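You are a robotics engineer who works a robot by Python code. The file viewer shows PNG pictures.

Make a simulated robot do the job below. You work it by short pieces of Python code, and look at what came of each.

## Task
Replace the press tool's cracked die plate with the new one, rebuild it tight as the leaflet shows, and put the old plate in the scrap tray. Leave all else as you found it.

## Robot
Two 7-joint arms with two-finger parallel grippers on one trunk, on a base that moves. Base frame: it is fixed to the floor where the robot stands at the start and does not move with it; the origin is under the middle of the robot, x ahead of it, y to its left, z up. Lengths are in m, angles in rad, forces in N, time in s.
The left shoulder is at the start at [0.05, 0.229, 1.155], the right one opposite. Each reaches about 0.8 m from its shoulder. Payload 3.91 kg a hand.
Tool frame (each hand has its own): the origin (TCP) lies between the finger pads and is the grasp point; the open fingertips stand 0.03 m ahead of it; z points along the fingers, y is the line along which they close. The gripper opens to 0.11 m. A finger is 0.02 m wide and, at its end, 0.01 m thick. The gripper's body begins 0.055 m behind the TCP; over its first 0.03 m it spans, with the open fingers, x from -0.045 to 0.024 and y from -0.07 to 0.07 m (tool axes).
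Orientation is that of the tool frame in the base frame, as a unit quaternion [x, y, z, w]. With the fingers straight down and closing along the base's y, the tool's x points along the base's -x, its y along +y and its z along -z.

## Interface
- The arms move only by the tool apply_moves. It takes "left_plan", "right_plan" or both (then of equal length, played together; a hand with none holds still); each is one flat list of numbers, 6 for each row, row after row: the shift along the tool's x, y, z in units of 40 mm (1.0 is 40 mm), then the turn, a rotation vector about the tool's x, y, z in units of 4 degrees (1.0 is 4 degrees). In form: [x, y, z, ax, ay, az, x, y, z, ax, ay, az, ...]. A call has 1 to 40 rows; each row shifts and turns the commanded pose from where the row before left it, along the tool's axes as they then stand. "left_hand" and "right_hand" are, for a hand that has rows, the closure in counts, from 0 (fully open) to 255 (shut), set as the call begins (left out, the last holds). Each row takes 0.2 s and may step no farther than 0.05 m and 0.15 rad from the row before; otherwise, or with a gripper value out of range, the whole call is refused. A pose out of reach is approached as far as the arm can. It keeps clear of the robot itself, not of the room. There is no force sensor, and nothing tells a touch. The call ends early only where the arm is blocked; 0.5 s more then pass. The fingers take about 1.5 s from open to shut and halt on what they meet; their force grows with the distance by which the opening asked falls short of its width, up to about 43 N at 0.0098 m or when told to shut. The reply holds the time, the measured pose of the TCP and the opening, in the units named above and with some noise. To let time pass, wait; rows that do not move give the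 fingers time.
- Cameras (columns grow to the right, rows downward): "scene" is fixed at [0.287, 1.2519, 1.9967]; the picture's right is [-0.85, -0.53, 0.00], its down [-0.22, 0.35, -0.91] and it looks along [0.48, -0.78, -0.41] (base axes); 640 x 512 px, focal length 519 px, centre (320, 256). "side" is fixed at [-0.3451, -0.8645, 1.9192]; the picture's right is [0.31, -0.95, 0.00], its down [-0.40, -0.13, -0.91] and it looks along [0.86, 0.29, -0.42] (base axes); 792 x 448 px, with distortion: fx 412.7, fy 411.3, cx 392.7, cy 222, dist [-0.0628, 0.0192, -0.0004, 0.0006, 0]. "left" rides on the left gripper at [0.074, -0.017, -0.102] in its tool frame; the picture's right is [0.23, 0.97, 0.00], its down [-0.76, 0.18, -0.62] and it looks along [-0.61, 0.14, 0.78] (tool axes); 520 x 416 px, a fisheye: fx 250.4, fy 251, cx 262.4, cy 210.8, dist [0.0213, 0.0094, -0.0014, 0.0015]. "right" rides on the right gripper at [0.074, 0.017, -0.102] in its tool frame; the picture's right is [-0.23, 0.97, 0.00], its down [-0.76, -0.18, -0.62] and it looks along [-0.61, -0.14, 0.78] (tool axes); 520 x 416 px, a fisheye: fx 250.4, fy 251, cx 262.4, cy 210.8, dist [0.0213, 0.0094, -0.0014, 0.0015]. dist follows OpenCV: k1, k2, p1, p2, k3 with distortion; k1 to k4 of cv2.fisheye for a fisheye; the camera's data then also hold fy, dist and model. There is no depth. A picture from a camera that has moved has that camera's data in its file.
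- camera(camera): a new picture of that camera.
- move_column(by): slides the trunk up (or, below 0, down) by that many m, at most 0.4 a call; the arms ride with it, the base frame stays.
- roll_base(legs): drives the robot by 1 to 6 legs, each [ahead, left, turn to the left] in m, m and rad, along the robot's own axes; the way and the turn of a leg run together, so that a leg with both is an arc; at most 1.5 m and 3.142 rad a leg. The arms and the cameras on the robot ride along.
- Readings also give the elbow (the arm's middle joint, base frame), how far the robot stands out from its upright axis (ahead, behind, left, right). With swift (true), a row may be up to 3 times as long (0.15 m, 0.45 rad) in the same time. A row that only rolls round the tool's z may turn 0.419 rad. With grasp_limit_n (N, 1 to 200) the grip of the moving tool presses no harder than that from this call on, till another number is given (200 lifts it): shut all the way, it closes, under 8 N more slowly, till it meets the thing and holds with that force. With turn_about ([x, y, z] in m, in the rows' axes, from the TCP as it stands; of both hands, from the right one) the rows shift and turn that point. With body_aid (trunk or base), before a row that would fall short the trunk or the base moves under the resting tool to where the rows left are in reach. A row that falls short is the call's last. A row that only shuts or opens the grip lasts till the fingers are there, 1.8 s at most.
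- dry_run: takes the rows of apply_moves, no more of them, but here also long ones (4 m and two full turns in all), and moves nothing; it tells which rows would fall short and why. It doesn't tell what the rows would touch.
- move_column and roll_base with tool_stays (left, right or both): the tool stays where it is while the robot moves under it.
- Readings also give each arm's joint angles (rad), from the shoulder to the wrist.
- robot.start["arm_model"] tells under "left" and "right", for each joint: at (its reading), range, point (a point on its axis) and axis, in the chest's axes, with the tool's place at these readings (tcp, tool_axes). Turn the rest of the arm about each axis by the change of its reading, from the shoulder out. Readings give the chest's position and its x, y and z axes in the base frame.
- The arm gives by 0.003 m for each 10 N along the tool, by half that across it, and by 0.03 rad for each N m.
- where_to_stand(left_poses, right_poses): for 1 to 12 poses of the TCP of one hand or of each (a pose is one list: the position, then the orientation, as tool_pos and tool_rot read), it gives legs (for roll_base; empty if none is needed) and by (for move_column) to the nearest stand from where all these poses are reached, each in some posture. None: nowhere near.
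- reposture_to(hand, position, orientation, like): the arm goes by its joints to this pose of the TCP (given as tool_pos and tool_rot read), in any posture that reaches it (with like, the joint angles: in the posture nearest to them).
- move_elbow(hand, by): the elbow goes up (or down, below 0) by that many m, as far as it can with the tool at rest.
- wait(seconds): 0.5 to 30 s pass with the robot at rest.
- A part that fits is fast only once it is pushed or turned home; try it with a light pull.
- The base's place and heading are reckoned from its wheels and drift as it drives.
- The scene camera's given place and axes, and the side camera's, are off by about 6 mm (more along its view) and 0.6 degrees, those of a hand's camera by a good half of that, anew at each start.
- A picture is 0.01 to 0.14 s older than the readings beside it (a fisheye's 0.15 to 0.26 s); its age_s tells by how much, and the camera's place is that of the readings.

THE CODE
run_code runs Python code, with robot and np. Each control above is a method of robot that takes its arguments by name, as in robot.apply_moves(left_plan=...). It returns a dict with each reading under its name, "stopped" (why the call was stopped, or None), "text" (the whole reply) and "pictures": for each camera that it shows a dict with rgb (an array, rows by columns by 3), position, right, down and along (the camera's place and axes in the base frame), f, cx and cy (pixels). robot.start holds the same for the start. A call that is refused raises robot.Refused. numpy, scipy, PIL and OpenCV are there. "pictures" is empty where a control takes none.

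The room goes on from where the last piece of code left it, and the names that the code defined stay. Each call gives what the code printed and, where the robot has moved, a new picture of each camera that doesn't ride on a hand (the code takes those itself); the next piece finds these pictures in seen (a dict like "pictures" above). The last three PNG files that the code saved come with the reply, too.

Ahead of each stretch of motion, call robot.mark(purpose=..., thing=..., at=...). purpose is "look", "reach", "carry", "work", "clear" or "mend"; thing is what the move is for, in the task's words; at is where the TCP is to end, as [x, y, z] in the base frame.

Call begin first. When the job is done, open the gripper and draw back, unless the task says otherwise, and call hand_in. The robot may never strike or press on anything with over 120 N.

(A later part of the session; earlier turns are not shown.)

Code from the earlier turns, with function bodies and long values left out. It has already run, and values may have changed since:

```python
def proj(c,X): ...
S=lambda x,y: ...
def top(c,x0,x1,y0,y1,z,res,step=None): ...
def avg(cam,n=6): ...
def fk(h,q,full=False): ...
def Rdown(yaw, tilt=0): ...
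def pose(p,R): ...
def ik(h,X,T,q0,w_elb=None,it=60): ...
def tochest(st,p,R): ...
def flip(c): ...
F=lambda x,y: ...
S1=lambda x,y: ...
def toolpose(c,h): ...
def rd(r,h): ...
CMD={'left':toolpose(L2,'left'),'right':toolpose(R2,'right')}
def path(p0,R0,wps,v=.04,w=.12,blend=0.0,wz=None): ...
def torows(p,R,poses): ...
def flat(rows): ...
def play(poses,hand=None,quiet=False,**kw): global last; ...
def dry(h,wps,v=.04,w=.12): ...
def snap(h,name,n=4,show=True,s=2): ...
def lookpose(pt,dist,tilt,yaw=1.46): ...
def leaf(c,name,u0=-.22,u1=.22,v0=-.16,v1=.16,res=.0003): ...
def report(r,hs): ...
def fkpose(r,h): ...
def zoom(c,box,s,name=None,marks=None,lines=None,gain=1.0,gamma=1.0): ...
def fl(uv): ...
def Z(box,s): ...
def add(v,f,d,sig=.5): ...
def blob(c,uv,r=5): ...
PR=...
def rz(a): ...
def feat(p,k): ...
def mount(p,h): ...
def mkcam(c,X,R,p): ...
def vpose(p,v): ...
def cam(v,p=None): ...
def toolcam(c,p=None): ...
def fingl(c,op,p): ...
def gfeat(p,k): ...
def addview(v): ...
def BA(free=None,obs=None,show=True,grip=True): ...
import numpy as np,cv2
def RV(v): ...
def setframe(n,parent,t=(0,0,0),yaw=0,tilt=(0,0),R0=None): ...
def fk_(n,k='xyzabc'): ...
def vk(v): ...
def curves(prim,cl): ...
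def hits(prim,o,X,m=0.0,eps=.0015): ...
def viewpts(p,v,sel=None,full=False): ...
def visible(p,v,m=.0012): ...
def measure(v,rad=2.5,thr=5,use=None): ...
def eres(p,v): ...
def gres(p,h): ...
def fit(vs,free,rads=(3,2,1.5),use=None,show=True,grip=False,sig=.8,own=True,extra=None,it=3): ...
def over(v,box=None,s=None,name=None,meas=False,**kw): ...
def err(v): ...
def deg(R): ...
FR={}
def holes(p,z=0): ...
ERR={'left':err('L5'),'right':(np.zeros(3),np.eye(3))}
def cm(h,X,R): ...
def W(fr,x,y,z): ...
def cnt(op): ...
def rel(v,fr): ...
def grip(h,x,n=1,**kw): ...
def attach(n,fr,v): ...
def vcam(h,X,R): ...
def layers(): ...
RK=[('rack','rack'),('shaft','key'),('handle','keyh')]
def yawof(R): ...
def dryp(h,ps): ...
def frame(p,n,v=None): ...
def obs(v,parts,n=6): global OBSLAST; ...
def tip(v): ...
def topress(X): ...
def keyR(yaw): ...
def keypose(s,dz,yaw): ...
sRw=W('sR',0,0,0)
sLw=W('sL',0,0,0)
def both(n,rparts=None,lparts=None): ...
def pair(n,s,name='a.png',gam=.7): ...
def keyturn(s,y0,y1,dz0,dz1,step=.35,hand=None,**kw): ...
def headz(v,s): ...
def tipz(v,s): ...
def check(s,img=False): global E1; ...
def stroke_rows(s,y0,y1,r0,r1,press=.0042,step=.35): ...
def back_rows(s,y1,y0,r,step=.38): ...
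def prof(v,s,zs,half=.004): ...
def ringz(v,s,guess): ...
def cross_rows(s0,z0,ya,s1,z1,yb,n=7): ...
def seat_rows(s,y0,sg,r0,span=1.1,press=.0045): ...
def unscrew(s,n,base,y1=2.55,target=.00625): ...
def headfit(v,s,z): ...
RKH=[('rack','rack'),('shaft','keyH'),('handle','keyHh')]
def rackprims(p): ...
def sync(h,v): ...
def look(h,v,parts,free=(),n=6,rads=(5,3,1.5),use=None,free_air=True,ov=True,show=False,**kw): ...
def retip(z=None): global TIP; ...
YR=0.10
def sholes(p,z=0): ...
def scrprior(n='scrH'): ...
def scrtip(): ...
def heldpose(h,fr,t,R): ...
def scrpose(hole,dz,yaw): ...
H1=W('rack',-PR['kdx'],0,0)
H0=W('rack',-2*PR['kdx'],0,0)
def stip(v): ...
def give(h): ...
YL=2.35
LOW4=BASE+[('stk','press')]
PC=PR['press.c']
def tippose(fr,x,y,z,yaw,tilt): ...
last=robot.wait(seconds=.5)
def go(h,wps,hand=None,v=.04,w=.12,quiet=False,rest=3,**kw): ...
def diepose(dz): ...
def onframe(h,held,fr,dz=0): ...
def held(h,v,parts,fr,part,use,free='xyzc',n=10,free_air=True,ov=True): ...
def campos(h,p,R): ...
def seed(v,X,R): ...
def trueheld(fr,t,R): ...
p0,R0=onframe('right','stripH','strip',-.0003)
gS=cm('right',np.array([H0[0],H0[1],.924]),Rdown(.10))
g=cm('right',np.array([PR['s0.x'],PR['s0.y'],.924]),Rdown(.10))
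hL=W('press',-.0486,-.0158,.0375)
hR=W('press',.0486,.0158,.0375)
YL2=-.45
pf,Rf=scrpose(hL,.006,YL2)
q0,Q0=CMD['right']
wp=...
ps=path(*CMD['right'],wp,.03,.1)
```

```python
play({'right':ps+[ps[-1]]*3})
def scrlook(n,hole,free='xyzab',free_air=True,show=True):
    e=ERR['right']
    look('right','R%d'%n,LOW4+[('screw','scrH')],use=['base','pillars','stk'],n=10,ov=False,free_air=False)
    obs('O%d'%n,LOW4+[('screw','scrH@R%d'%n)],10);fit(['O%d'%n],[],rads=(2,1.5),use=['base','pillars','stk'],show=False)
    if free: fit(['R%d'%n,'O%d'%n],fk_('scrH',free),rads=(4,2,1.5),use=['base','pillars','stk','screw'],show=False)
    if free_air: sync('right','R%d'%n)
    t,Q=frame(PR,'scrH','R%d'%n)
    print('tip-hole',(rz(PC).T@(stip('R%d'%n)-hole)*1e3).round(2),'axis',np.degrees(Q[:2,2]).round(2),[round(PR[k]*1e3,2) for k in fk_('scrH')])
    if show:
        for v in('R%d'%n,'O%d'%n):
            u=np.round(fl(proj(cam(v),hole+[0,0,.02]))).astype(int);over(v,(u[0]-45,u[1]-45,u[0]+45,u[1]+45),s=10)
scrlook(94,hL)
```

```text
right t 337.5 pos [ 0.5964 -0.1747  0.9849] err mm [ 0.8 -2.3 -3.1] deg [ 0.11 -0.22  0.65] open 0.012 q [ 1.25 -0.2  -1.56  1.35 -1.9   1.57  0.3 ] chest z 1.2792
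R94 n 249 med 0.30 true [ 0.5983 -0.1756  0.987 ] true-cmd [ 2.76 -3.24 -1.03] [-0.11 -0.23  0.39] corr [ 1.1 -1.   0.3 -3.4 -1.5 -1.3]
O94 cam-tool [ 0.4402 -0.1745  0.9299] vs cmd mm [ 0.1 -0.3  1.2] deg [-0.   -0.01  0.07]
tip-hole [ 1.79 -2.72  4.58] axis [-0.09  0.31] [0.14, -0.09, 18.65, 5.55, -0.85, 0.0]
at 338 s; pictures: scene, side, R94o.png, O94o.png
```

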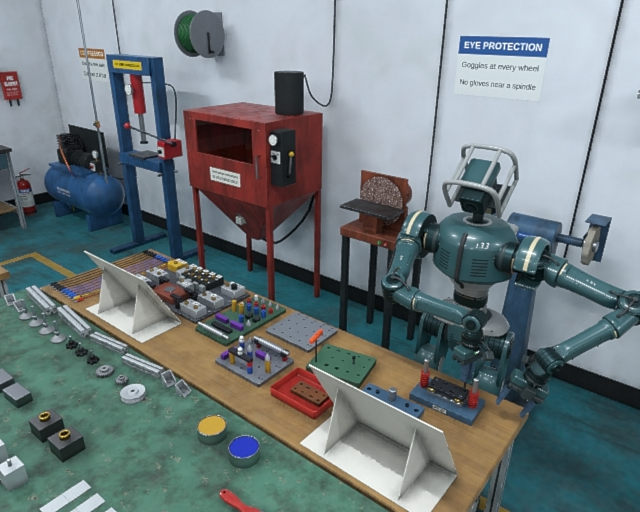

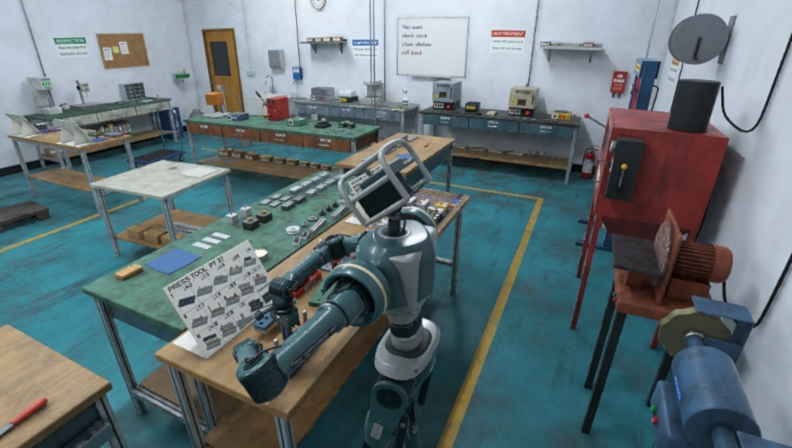

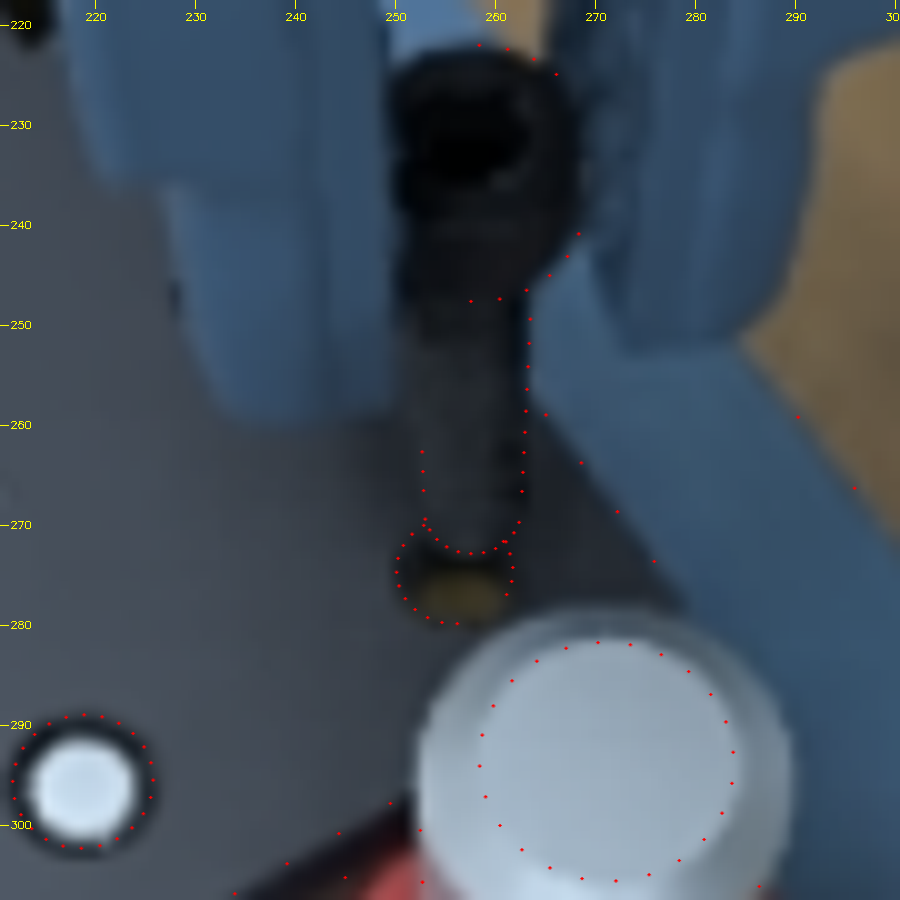

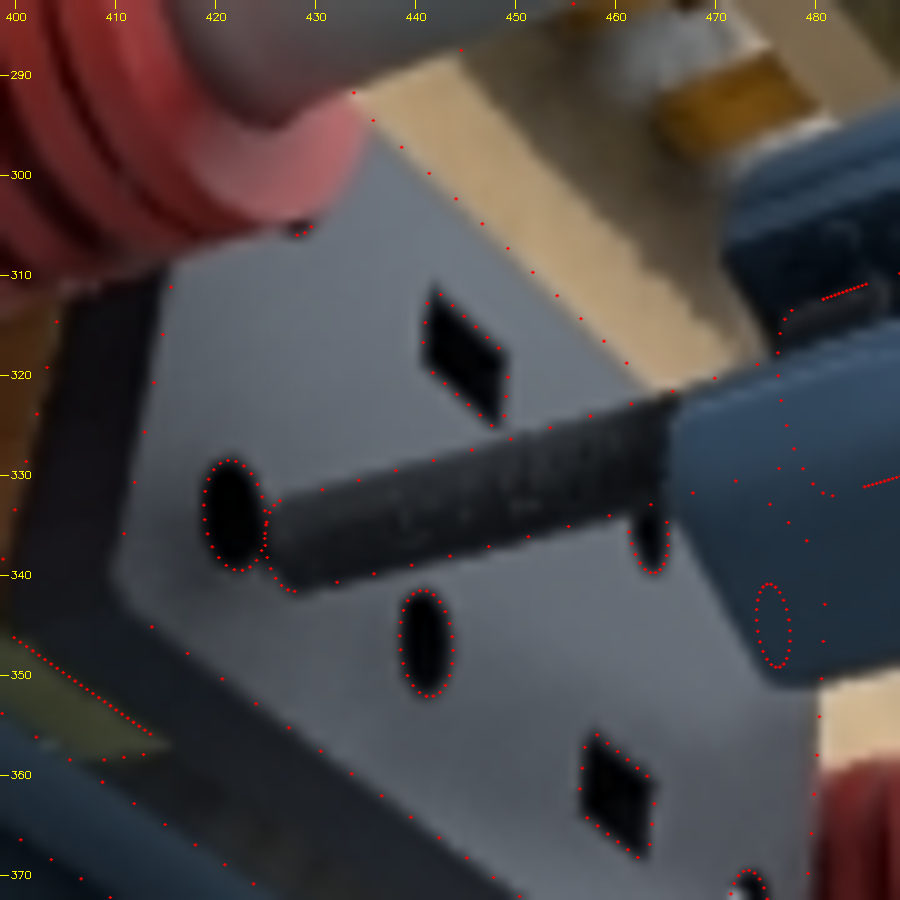

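```python
go('right',[scrpose(hL,.0018,YL2)],v=.003,w=.01)
scrlook(95,hL,free='')
```

```text
right t 338.6 pos [ 0.5948 -0.1724  0.9834] err mm [-0.6 -0.2  0.4] deg [-0.    0.15 -0.03] open 0.012 q [ 1.24 -0.21 -1.57  1.34 -1.91  1.56  0.31] chest z 1.2792
R95 n 244 med 0.29 true [ 0.5965 -0.1728  0.9843] true-cmd [ 1.06 -0.66  1.3 ] [-0.13  0.12 -0.21] corr [ 1.4 -1.3 -0.5 -3.1 -1.3 -1.3]
O95 cam-tool [ 0.4402 -0.1745  0.9299] vs cmd mm [ 0.1 -0.3  1.2] deg [ 0.   -0.01  0.07]
tip-hole [-0.73  0.35  2.  ] axis [ 0.18 -0.06] [0.14, -0.09, 18.65, 5.55, -0.85, 0.0]
at 339 s; pictures: scene, side, R95o.png, O95o.png
```

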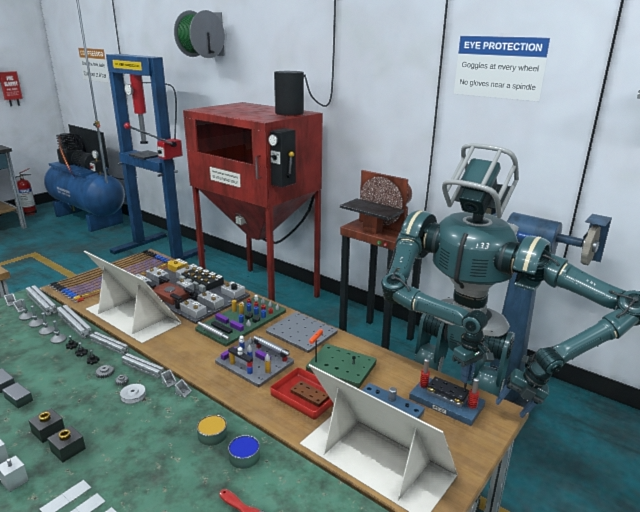

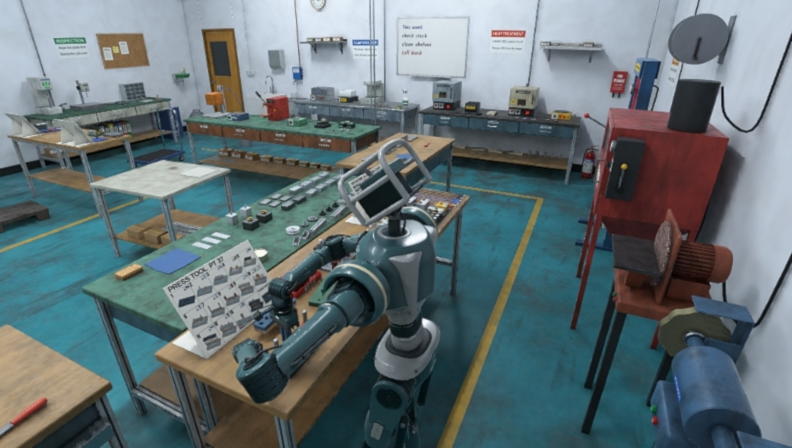

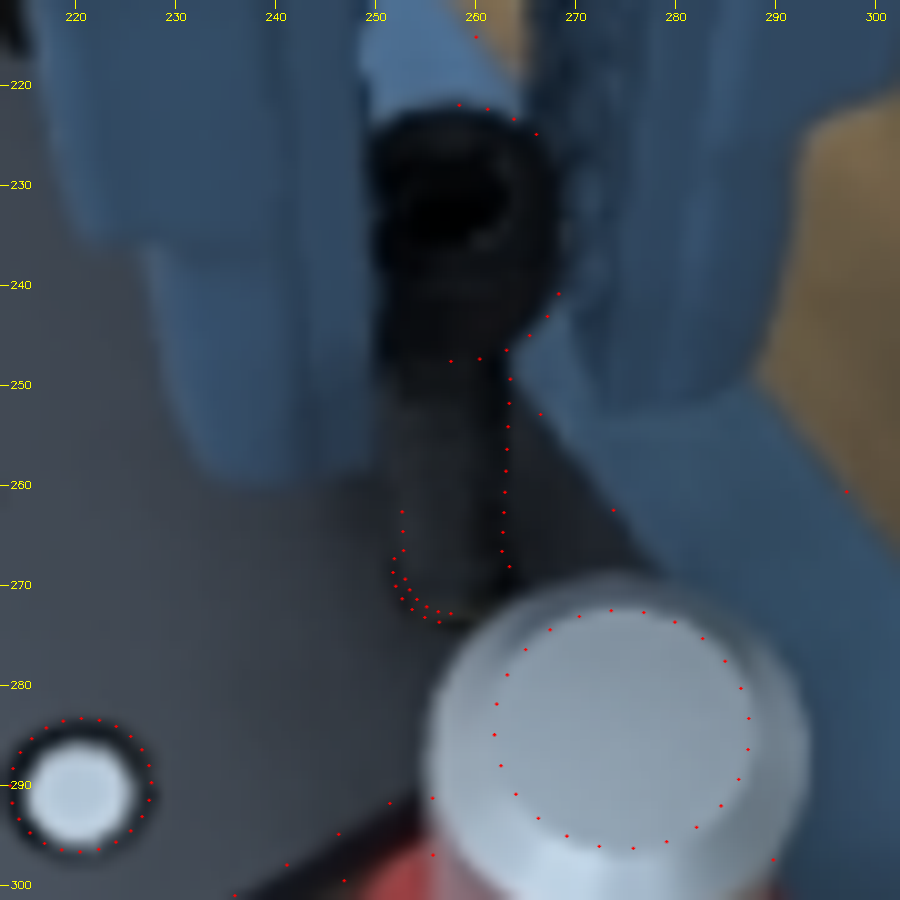

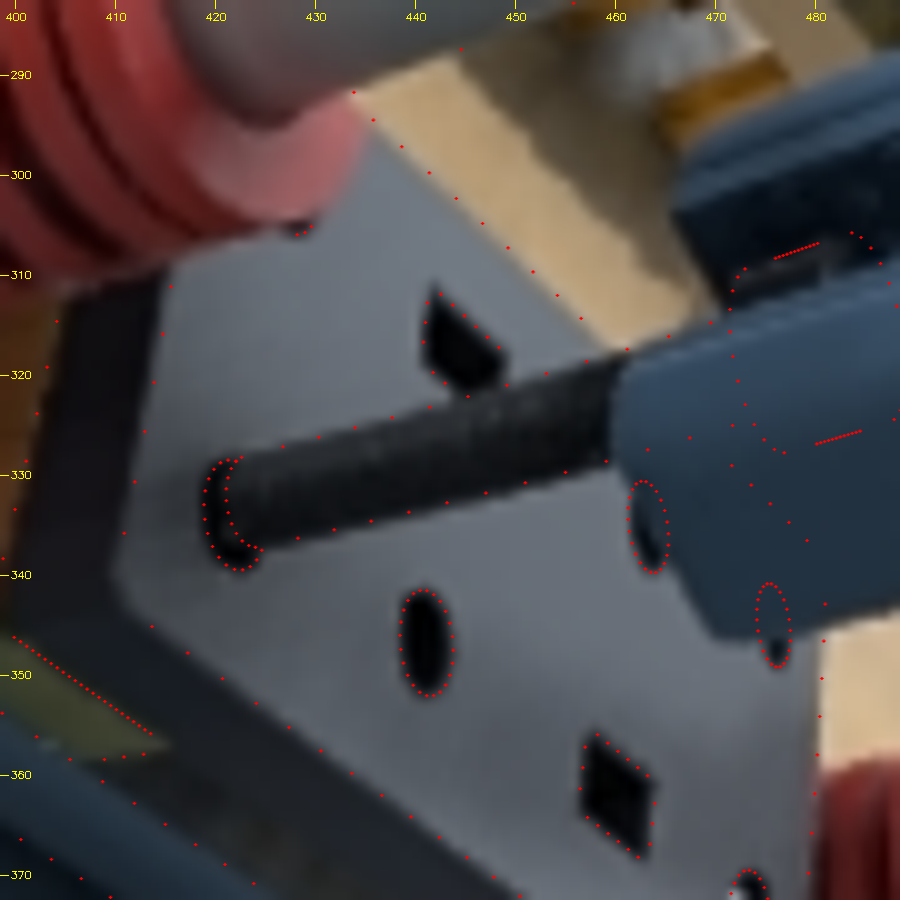

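```python
def feed(hole,yaw,stages,v=.003):
    for dz in stages:
        go('right',[scrpose(hole,dz,yaw)],v=v,w=.01,rest=1,quiet=True)
        g=give('right');print('dz',dz,'give %.4f'%g,(rd(last,'right')[0]-CMD['right'][0])*1e3)
        if g>.0028: return False
    return True
ERR['right']=(ERR['right'][0]+[.0002,-.0001,0],ERR['right'][1])
go('right',[scrpose(hL,.001,YL2)],v=.003,w=.01,rest=0,quiet=True)
ok=feed(hL,YL2,[-.005,-.016,-.027])
scrlook(96,hL,free='',free_air=False)
```

```text
dz -0.005 give -0.0016 [-0.8142 -0.9045 -1.6431]
dz -0.016 give 0.0002 [-1.9142 -0.5045  0.1569]
dz -0.027 give 0.0008 [-1.6142  0.2955  0.7569]
R96 n 215 med 0.27 true [ 0.5964 -0.1729  0.9566] true-cmd [ 1.19 -0.7   1.5 ] [-0.09  0.09 -0.19] corr [ 1.6 -1.2  0.1 -2.8 -1.2 -1.7]
O96 cam-tool [ 0.4402 -0.1745  0.9299] vs cmd mm [ 0.1 -0.3  1.2] deg [ 0.   -0.01  0.07]
tip-hole [ -0.75   0.32 -25.7 ] axis [ 0.14 -0.08] [0.14, -0.09, 18.65, 5.55, -0.85, 0.0]
at 343 s; pictures: scene, side, R96o.png, O96o.png
```

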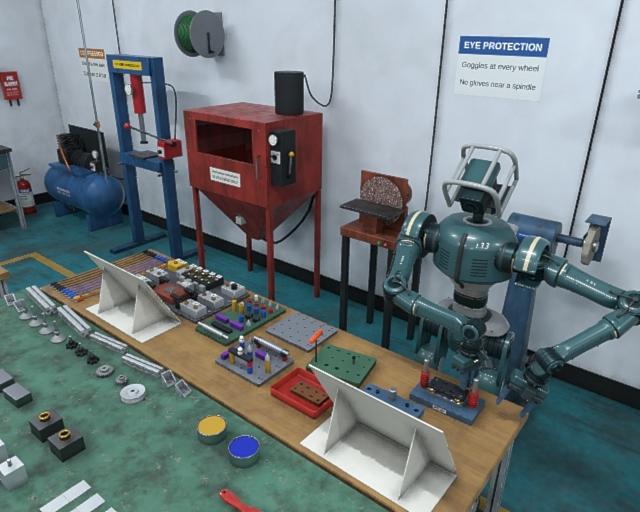

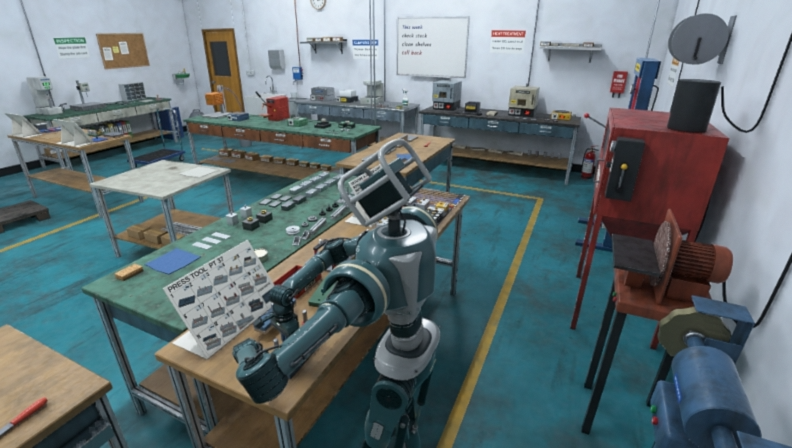

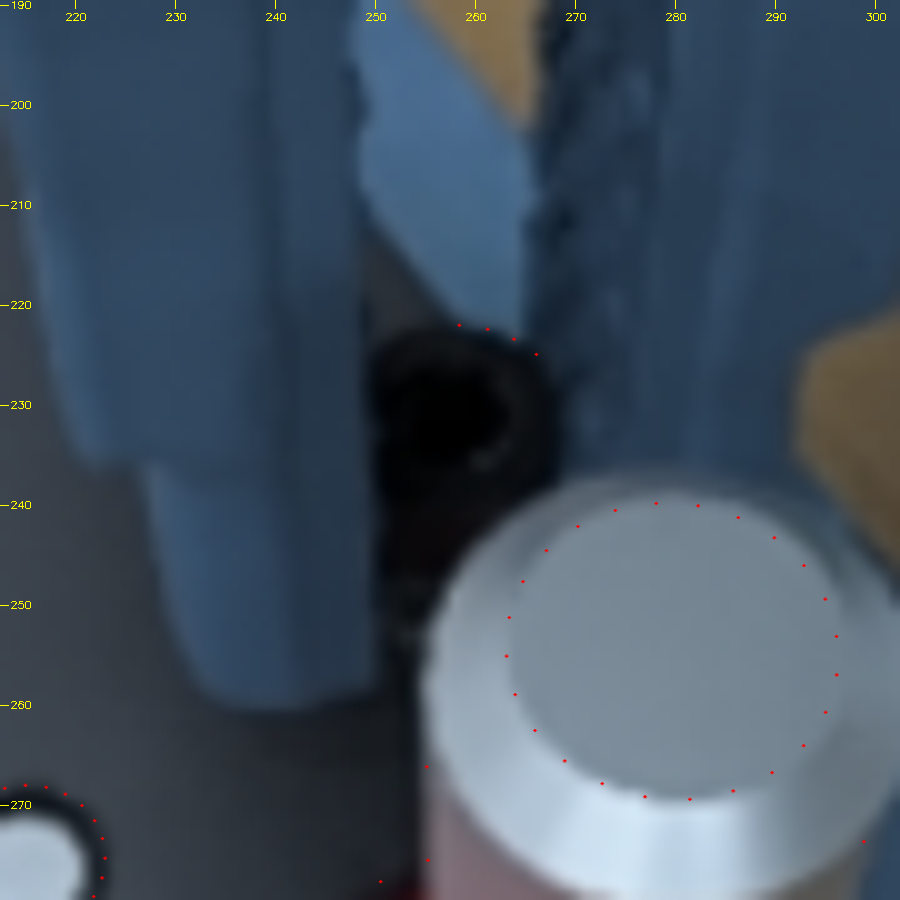

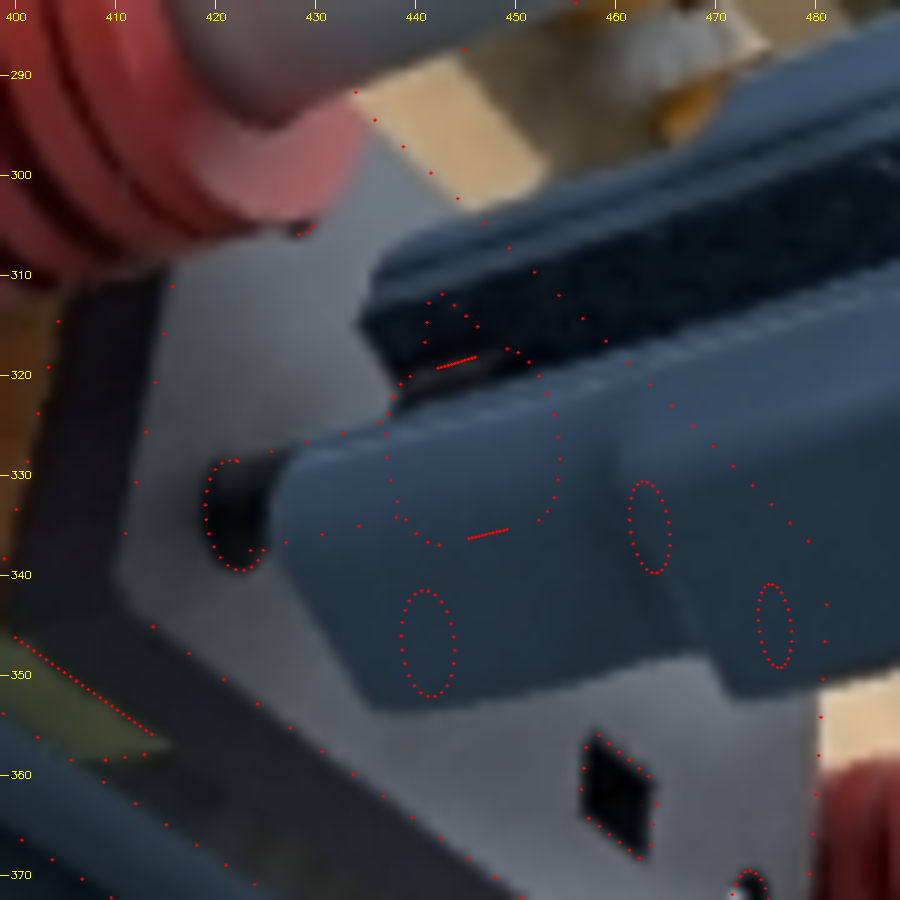

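```python
ERR['right']=(ERR['right'][0]+[-.0005,.0003,.001],ERR['right'][1])
go('right',[(*scrpose(hL,-.034,YL2),.003),(*scrpose(hL,-.0392,YL2),.002)],w=.01,rest=2)
print('give',give('right'))
scrlook(97,hL,free='',free_air=False)
```

```text
right t 344.8 pos [ 0.5955 -0.1729  0.9441] err mm [-0.2 -0.4  2.2] deg [ 0.05  0.28 -0.05] open 0.0119 q [ 1.18 -0.21 -1.62  1.28 -1.95  1.49  0.28] chest z 1.2793
give 0.002156891635078484
R97 n 195 med 0.29 true [ 0.5966 -0.1734  0.9457] true-cmd [ 0.93 -0.94  3.76] [-0.13  0.2  -0.1 ] corr [ 1.1 -0.8 -0.1 -1.9 -2.6 -1.4]
O97 cam-tool [ 0.4403 -0.1749  0.9299] vs cmd mm [ 0.1 -0.6  1.2] deg [ 0.02 -0.    0.07]
tip-hole [ -0.59  -0.28 -36.64] axis [ 0.25 -0.04] [0.14, -0.09, 18.65, 5.55, -0.85, 0.0]
at 345 s; pictures: scene, side, R97o.png, O97o.png
```

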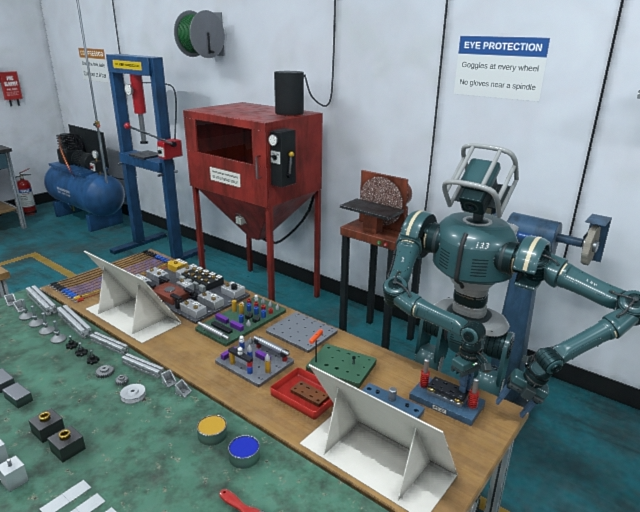

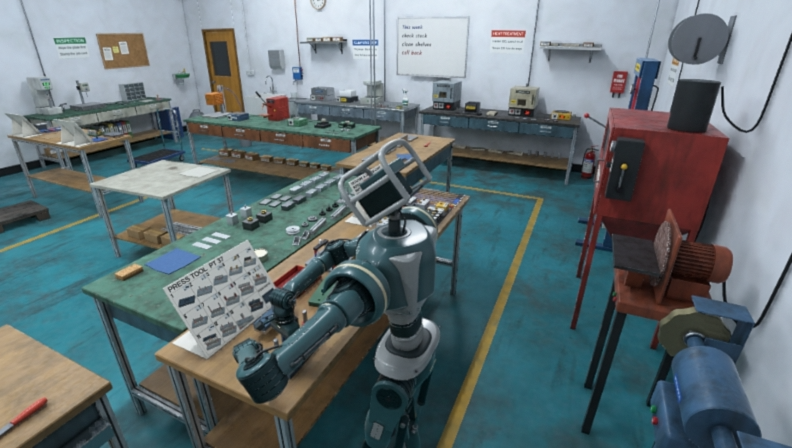

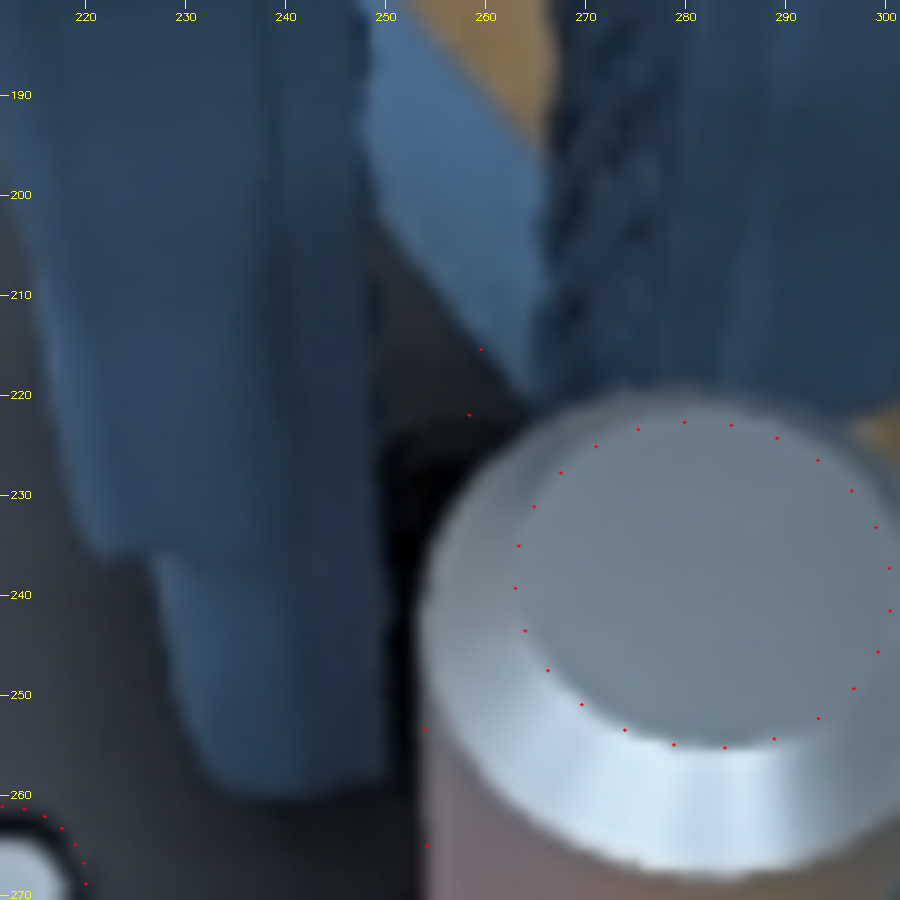

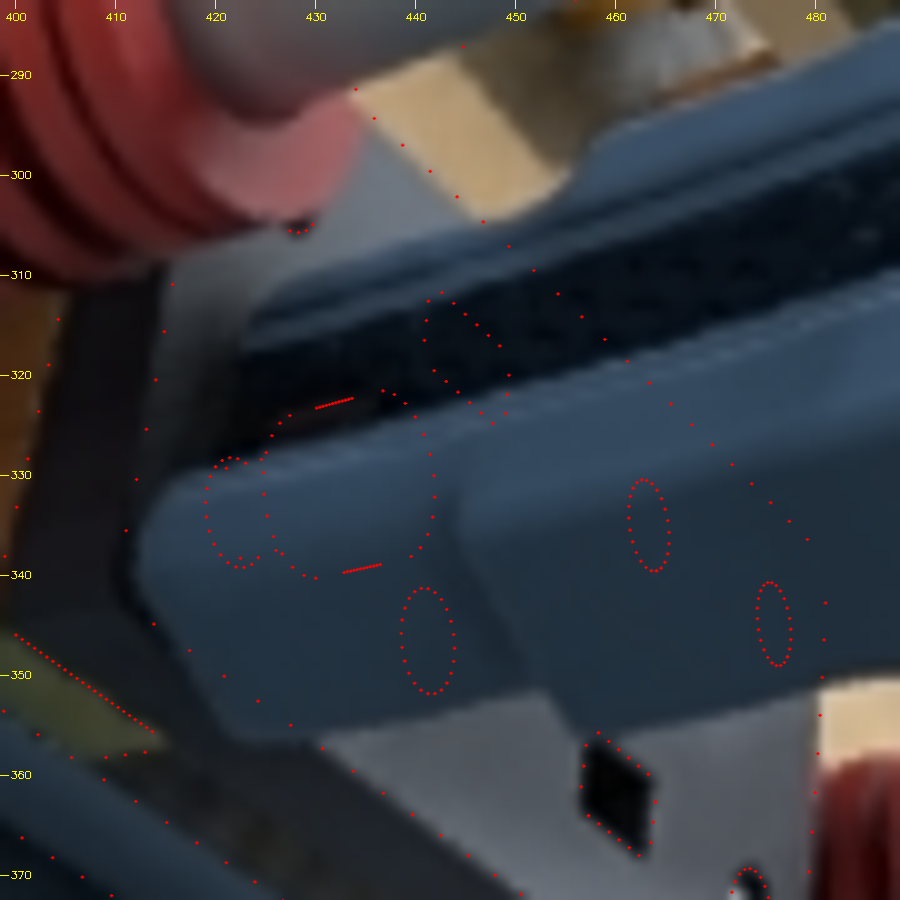

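```python
p0,R0=scrpose(hL,-.037,YL2)
robot.mark(purpose='clear',thing='long screw',at=[float(x) for x in p0+[0,0,.06]])
play({'right':[(p0,R0)]*3},{'right':cnt(.030)},quiet=True);print(last['right_opening'])
gS=cm('right',np.array([PR['s1.x'],PR['s1.y'],.924]),Rdown(.10))
wp=[(p0+[0,0,.02],R0,.012),(p0+[0.006,0,.06],R0),(W('press',.02,-.008,.155),Rdown(-.33)),(W('press',.13,.003,.158),Rdown(-.15)),(gS[0]+[-.03,0,.065],gS[1]),(gS[0]+[0,0,.028],gS[1],.02)]
ps=path(*CMD['right'],wp,.04,.1)
print(np.round([topress(p)*1e3 for p,R in ps]).tolist())
play({'right':ps[:3]},quiet=True)
robot.mark(purpose='reach',thing='second long screw',at=[float(H1[0]),float(H1[1]),.924])
play({'right':ps[3:]+[ps[-1]]*3})
c=look('right','R98',RK+[('screw','s1')],use=['rack'],n=8,ov=False)
fit(['R98'],fk_('s1','xy'),rads=(5,3,1.5),use=['screw'],own=False,show=False)
print([round(PR[k],4) for k in fk_('s1')]);over('R98')
obs('O98',LOW4,10);fit(['O98'],[],rads=(2,1.5),use=['base','pillars','stk'],show=False)
print('head',headz('O98',sLw+[0,0,.0063]))
u=np.round(fl(proj(cam('O98'),sLw))).astype(int);over('O98',(u[0]-30,u[1]-30,u[0]+30,u[1]+30),s=15)
```

```text
0.0298
[[-50.0, -15.0, 75.0], [-50.0, -15.0, 86.0], [-45.0, -15.0, 118.0], [-18.0, -12.0, 139.0], [17.0, -8.0, 154.0], [55.0, -4.0, 156.0], [93.0, -1.0, 157.0], [132.0, 3.0, 158.0], [169.0, 9.0, 149.0], [205.0, 15.0, 140.0], [242.0, 21.0, 131.0], [279.0, 27.0, 122.0], [316.0, 33.0, 113.0], [329.0, 35.0, 98.0], [341.0, 36.0, 83.0], [347.0, 36.0, 76.0]]
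right t 349.8 pos [ 0.9959 -0.1614  0.9517] err mm [ 0.3 -2.6  0.9] deg [-0.17 -0.05 -0.41] open 0.0298 q [ 1.2   0.96 -1.55  1.88 -1.87  1.36 -0.82] chest z 1.2792
R98 n 232 med 0.27 true [ 0.996  -0.1613  0.9521] true-cmd [ 0.39 -2.47  1.28] [-0.19 -0.08 -0.45] corr [-0.1 -0.8 -1.4 -1.6 -0.2  1.5]
[0.9971, -0.1595, 0.906, 0.0, 0.0, 0.0]
O98 cam-tool [ 0.4403 -0.1745  0.9299] vs cmd mm [ 0.2 -0.3  1.2] deg [ 0.   -0.01  0.07]
head 50.77355281766733
at 350 s; pictures: scene, side, R98o.png, O98o.png
```

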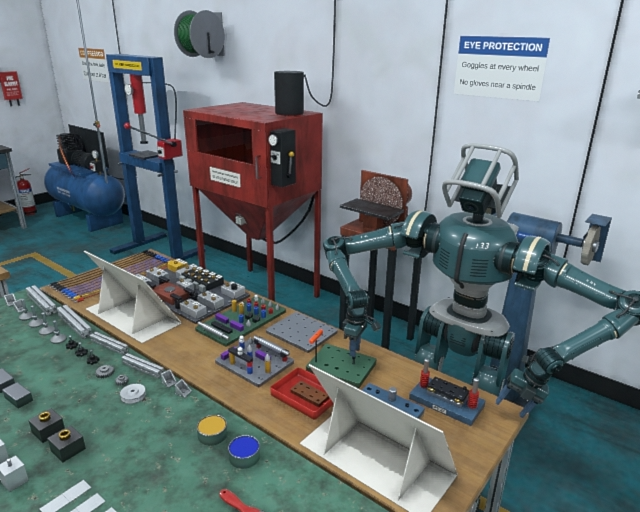

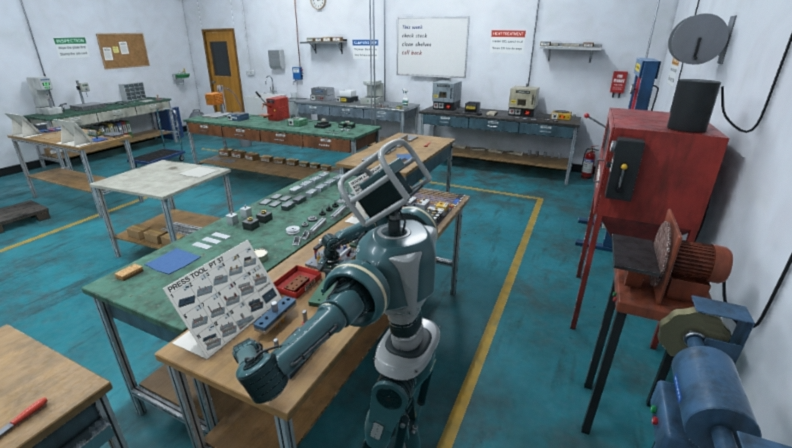

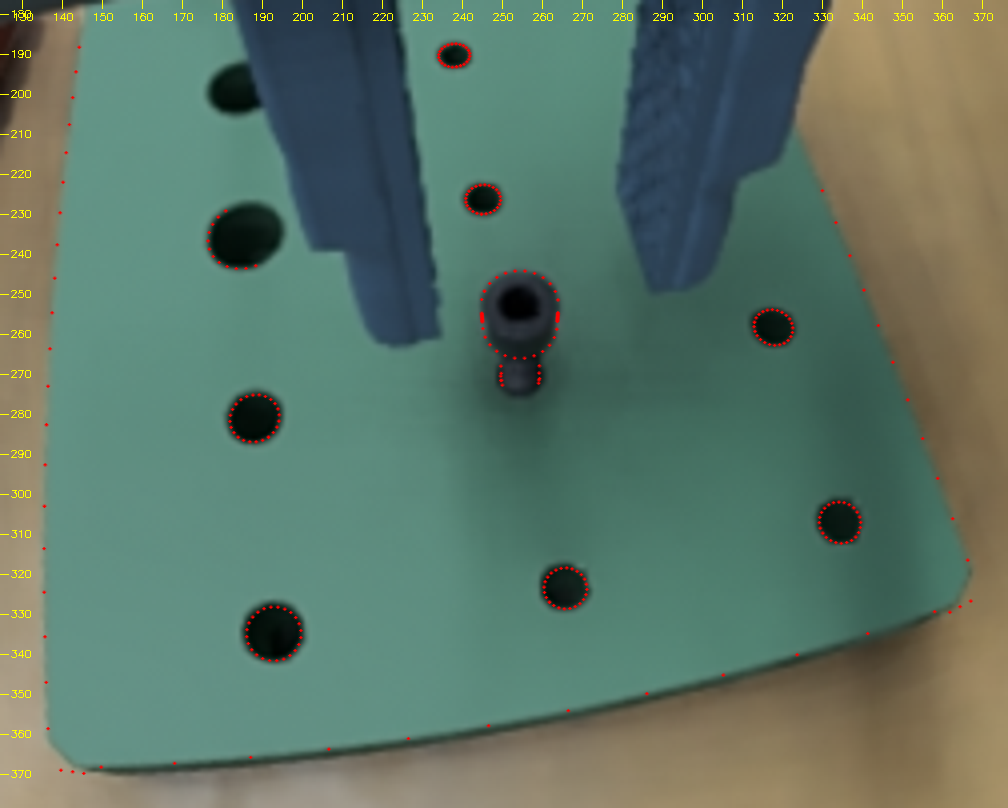

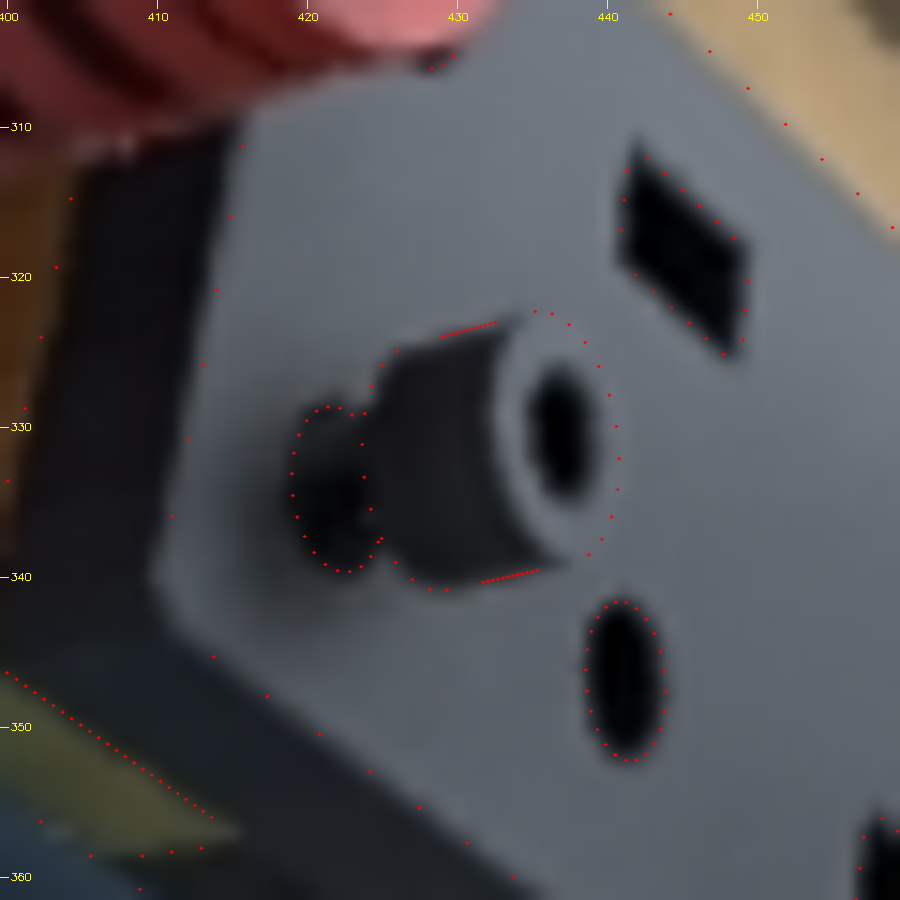

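```python
print('ring',ringz('O98',sLw,.0063))
g=cm('right',np.array([PR['s1.x'],PR['s1.y'],.924]),Rdown(.10))
go('right',[(g[0]+[0,0,.012],g[1],.01),(g[0],g[1],.006)],v=.01,w=.05,rest=1)
grip('right',255)
assert .010<last['right_opening']<.014
setframe('scrH','tool',(0,0,.018),R0=Rdown(0).T);scrprior()
pf,Rf=scrpose(hR,.007,YR)
robot.mark(purpose='carry',thing='second long screw',at=[float(x) for x in scrpose(hR,-.0374,YR)[0]])
q0,Q0=CMD['right']
wp=[(q0+[0,0,.024],Q0,.008),(q0+[-.004,0,.055],Q0),(W('press',.22,.046,.13),Rf),(W('press',.09,.05,.135),Rf),(W('press',.052,.04,.13),Rf,.02),(pf+[0,.003,.010],Rf,.015),(pf,Rf,.008)]
ps=path(*CMD['right'],wp,.03,.1)
print(np.round([topress(p)*1e3 for p,R in ps]).tolist())
play({'right':ps+[ps[-1]]*3})
scrlook(99,hR)
```

```text
ring 6.179413951505117
right t 351.1 pos [ 0.9964 -0.1587  0.9233] err mm [-0.7  0.4 -1.2] deg [-0.02  0.09  0.25] open 0.0298 q [ 1.16  0.93 -1.57  1.82 -1.9   1.31 -0.85] chest z 1.2792
right t 351.9 pos [ 0.9964 -0.1588  0.9233] err mm [-0.7  0.3 -1.2] deg [-0.02  0.09  0.25] open 0.012 q [ 1.16  0.93 -1.57  1.82 -1.9   1.31 -0.85] chest z 1.2792
[[348.0, 36.0, 53.0], [348.0, 36.0, 61.0], [348.0, 36.0, 69.0], [347.0, 36.0, 85.0], [336.0, 37.0, 106.0], [307.0, 39.0, 112.0], [279.0, 41.0, 118.0], [251.0, 44.0, 124.0], [222.0, 46.0, 129.0], [194.0, 47.0, 131.0], [165.0, 48.0, 132.0], [136.0, 49.0, 133.0], [107.0, 49.0, 134.0], [82.0, 48.0, 134.0], [64.0, 43.0, 132.0], [51.0, 35.0, 129.0], [49.0, 21.0, 125.0], [48.0, 17.0, 118.0], [49.0, 16.0, 114.0]]
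right t 356.4 pos [ 0.696  -0.1512  0.9883] err mm [-0.6 -0.6 -0.9] deg [-0.02  0.09  0.14] open 0.0118 q [ 1.28  0.1  -1.56  1.58 -1.86  1.55 -0.31] chest z 1.277
R99 n 241 med 0.35 true [ 0.6974 -0.1521  0.9881] true-cmd [ 0.78 -1.53 -1.14] [-0.06 -0.22  0.14] corr [ 1.7 -1.7 -0.8  0.5 -4.1  1.2]
O99 cam-tool [ 0.4403 -0.1745  0.9299] vs cmd mm [ 0.2 -0.3  1.2] deg [ 0.   -0.01  0.07]
tip-hole [ 1.36 -1.6   5.51] axis [-0.23  0.35] [0.05, -0.21, 18.49, 7.26, 0.33, 0.0]
at 356 s; pictures: scene, side, R99o.png, O99o.png
```

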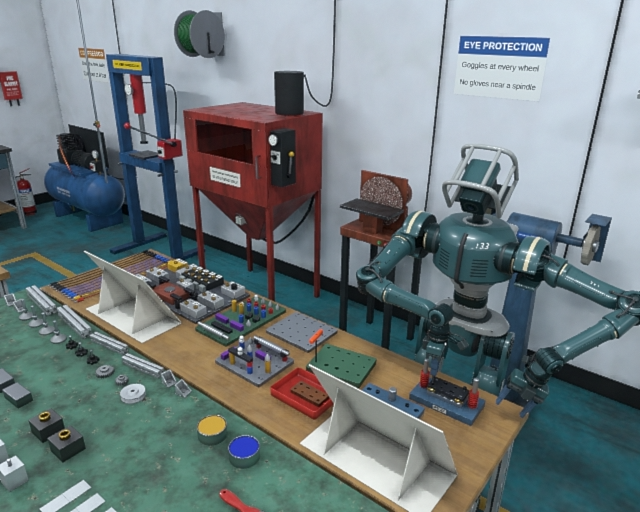

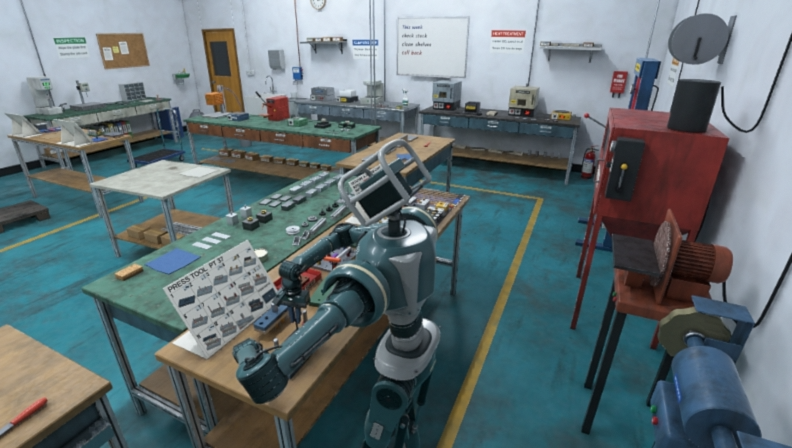

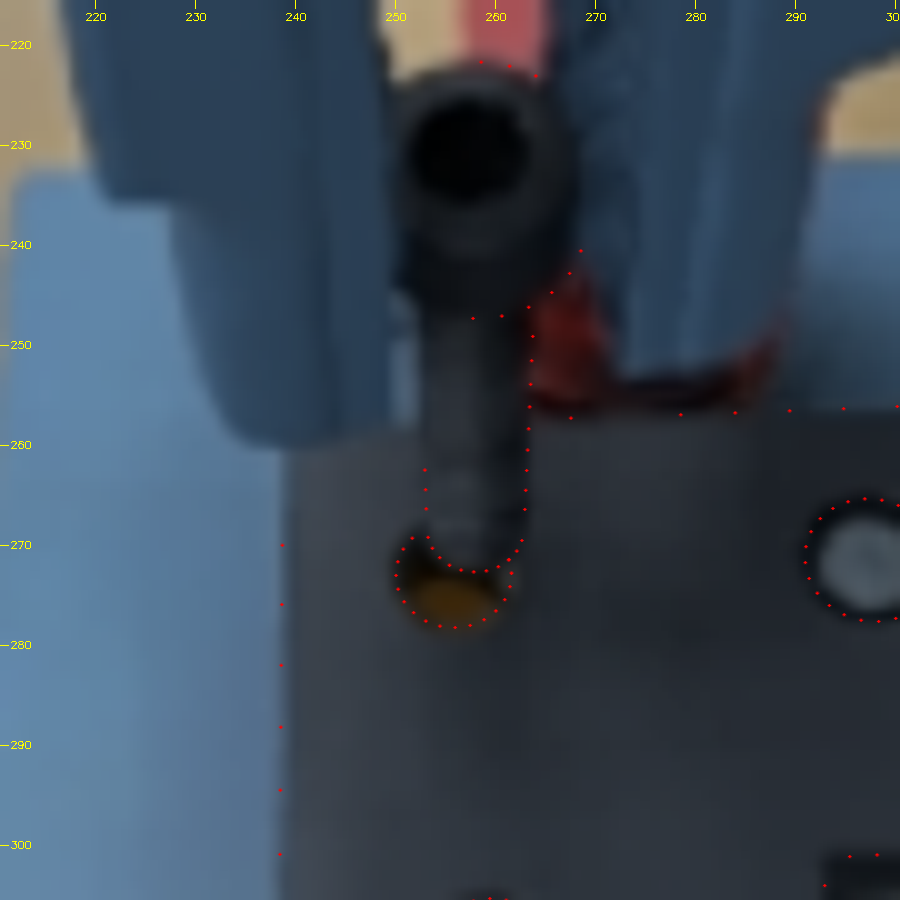

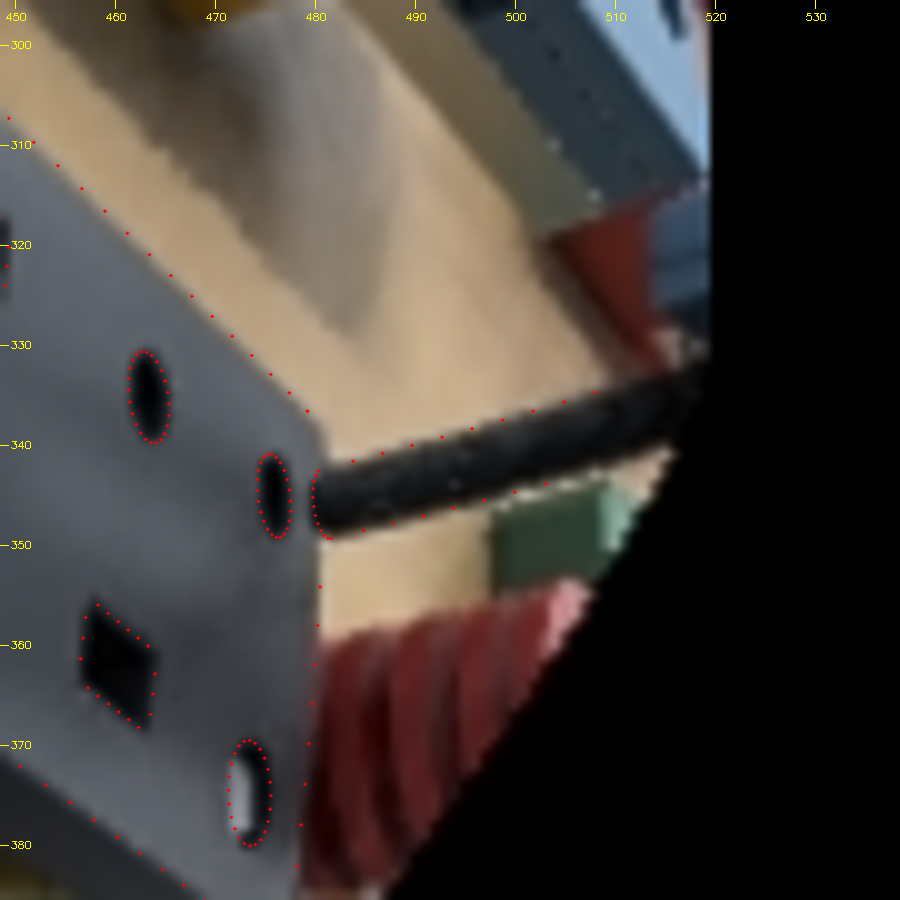

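```python
go('right',[scrpose(hR,.0018,YR)],v=.003,w=.01)
scrlook(100,hR,free='',show=False)
e=(stip('R100')-hR)*1e3
if np.hypot(*e[:2])<1.1:
    go('right',[scrpose(hR,.001,YR)],v=.003,w=.01,rest=0,quiet=True)
    ok=feed(hR,YR,[-.005,-.016,-.027])
    scrlook(101,hR,free='',free_air=False)
```

```text
right t 357.5 pos [ 0.6953 -0.1505  0.9835] err mm [ 0.4 -1.  -1.4] deg [0.08 0.06 0.32] open 0.0118 q [ 1.28  0.1  -1.57  1.58 -1.87  1.54 -0.31] chest z 1.277
R100 n 237 med 0.32 true [ 0.6964 -0.1511  0.9844] true-cmd [ 1.53 -1.65 -0.48] [ 0.11 -0.16  0.15] corr [ 1.7 -1.5 -0.1 -0.5 -3.6  1.1]
O100 cam-tool [ 0.4402 -0.1745  0.9299] vs cmd mm [ 0.1 -0.3  1.2] deg [ 0.   -0.01  0.07]
tip-hole [-0.34 -0.13  2.19] axis [ 0.13 -0.18] [0.05, -0.21, 18.49, 7.26, 0.33, 0.0]
dz -0.005 give -0.0004 [ 0.6033  0.175  -0.3837]
dz -0.016 give 0.0011 [ 0.9033 -0.325   1.1163]
dz -0.027 give -0.0013 [ 0.2033 -0.525  -1.2837]
R101 n 207 med 0.39 true [ 0.6971 -0.1507  0.9568] true-cmd [ 1.92 -0.94  1.98] [ 0.02 -0.2  -0.01] corr [ 0.3 -1.9  0.9 -0.  -1.3  1.9]
O101 cam-tool [ 0.4403 -0.1745  0.9299] vs cmd mm [ 0.2 -0.3  1.2] deg [ 0.   -0.01  0.07]
tip-hole [  0.45   0.16 -25.43] axis [0.02 0.  ] [0.05, -0.21, 18.49, 7.26, 0.33, 0.0]
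at 362 s; pictures: scene, side, R101o.png, O101o.png
```

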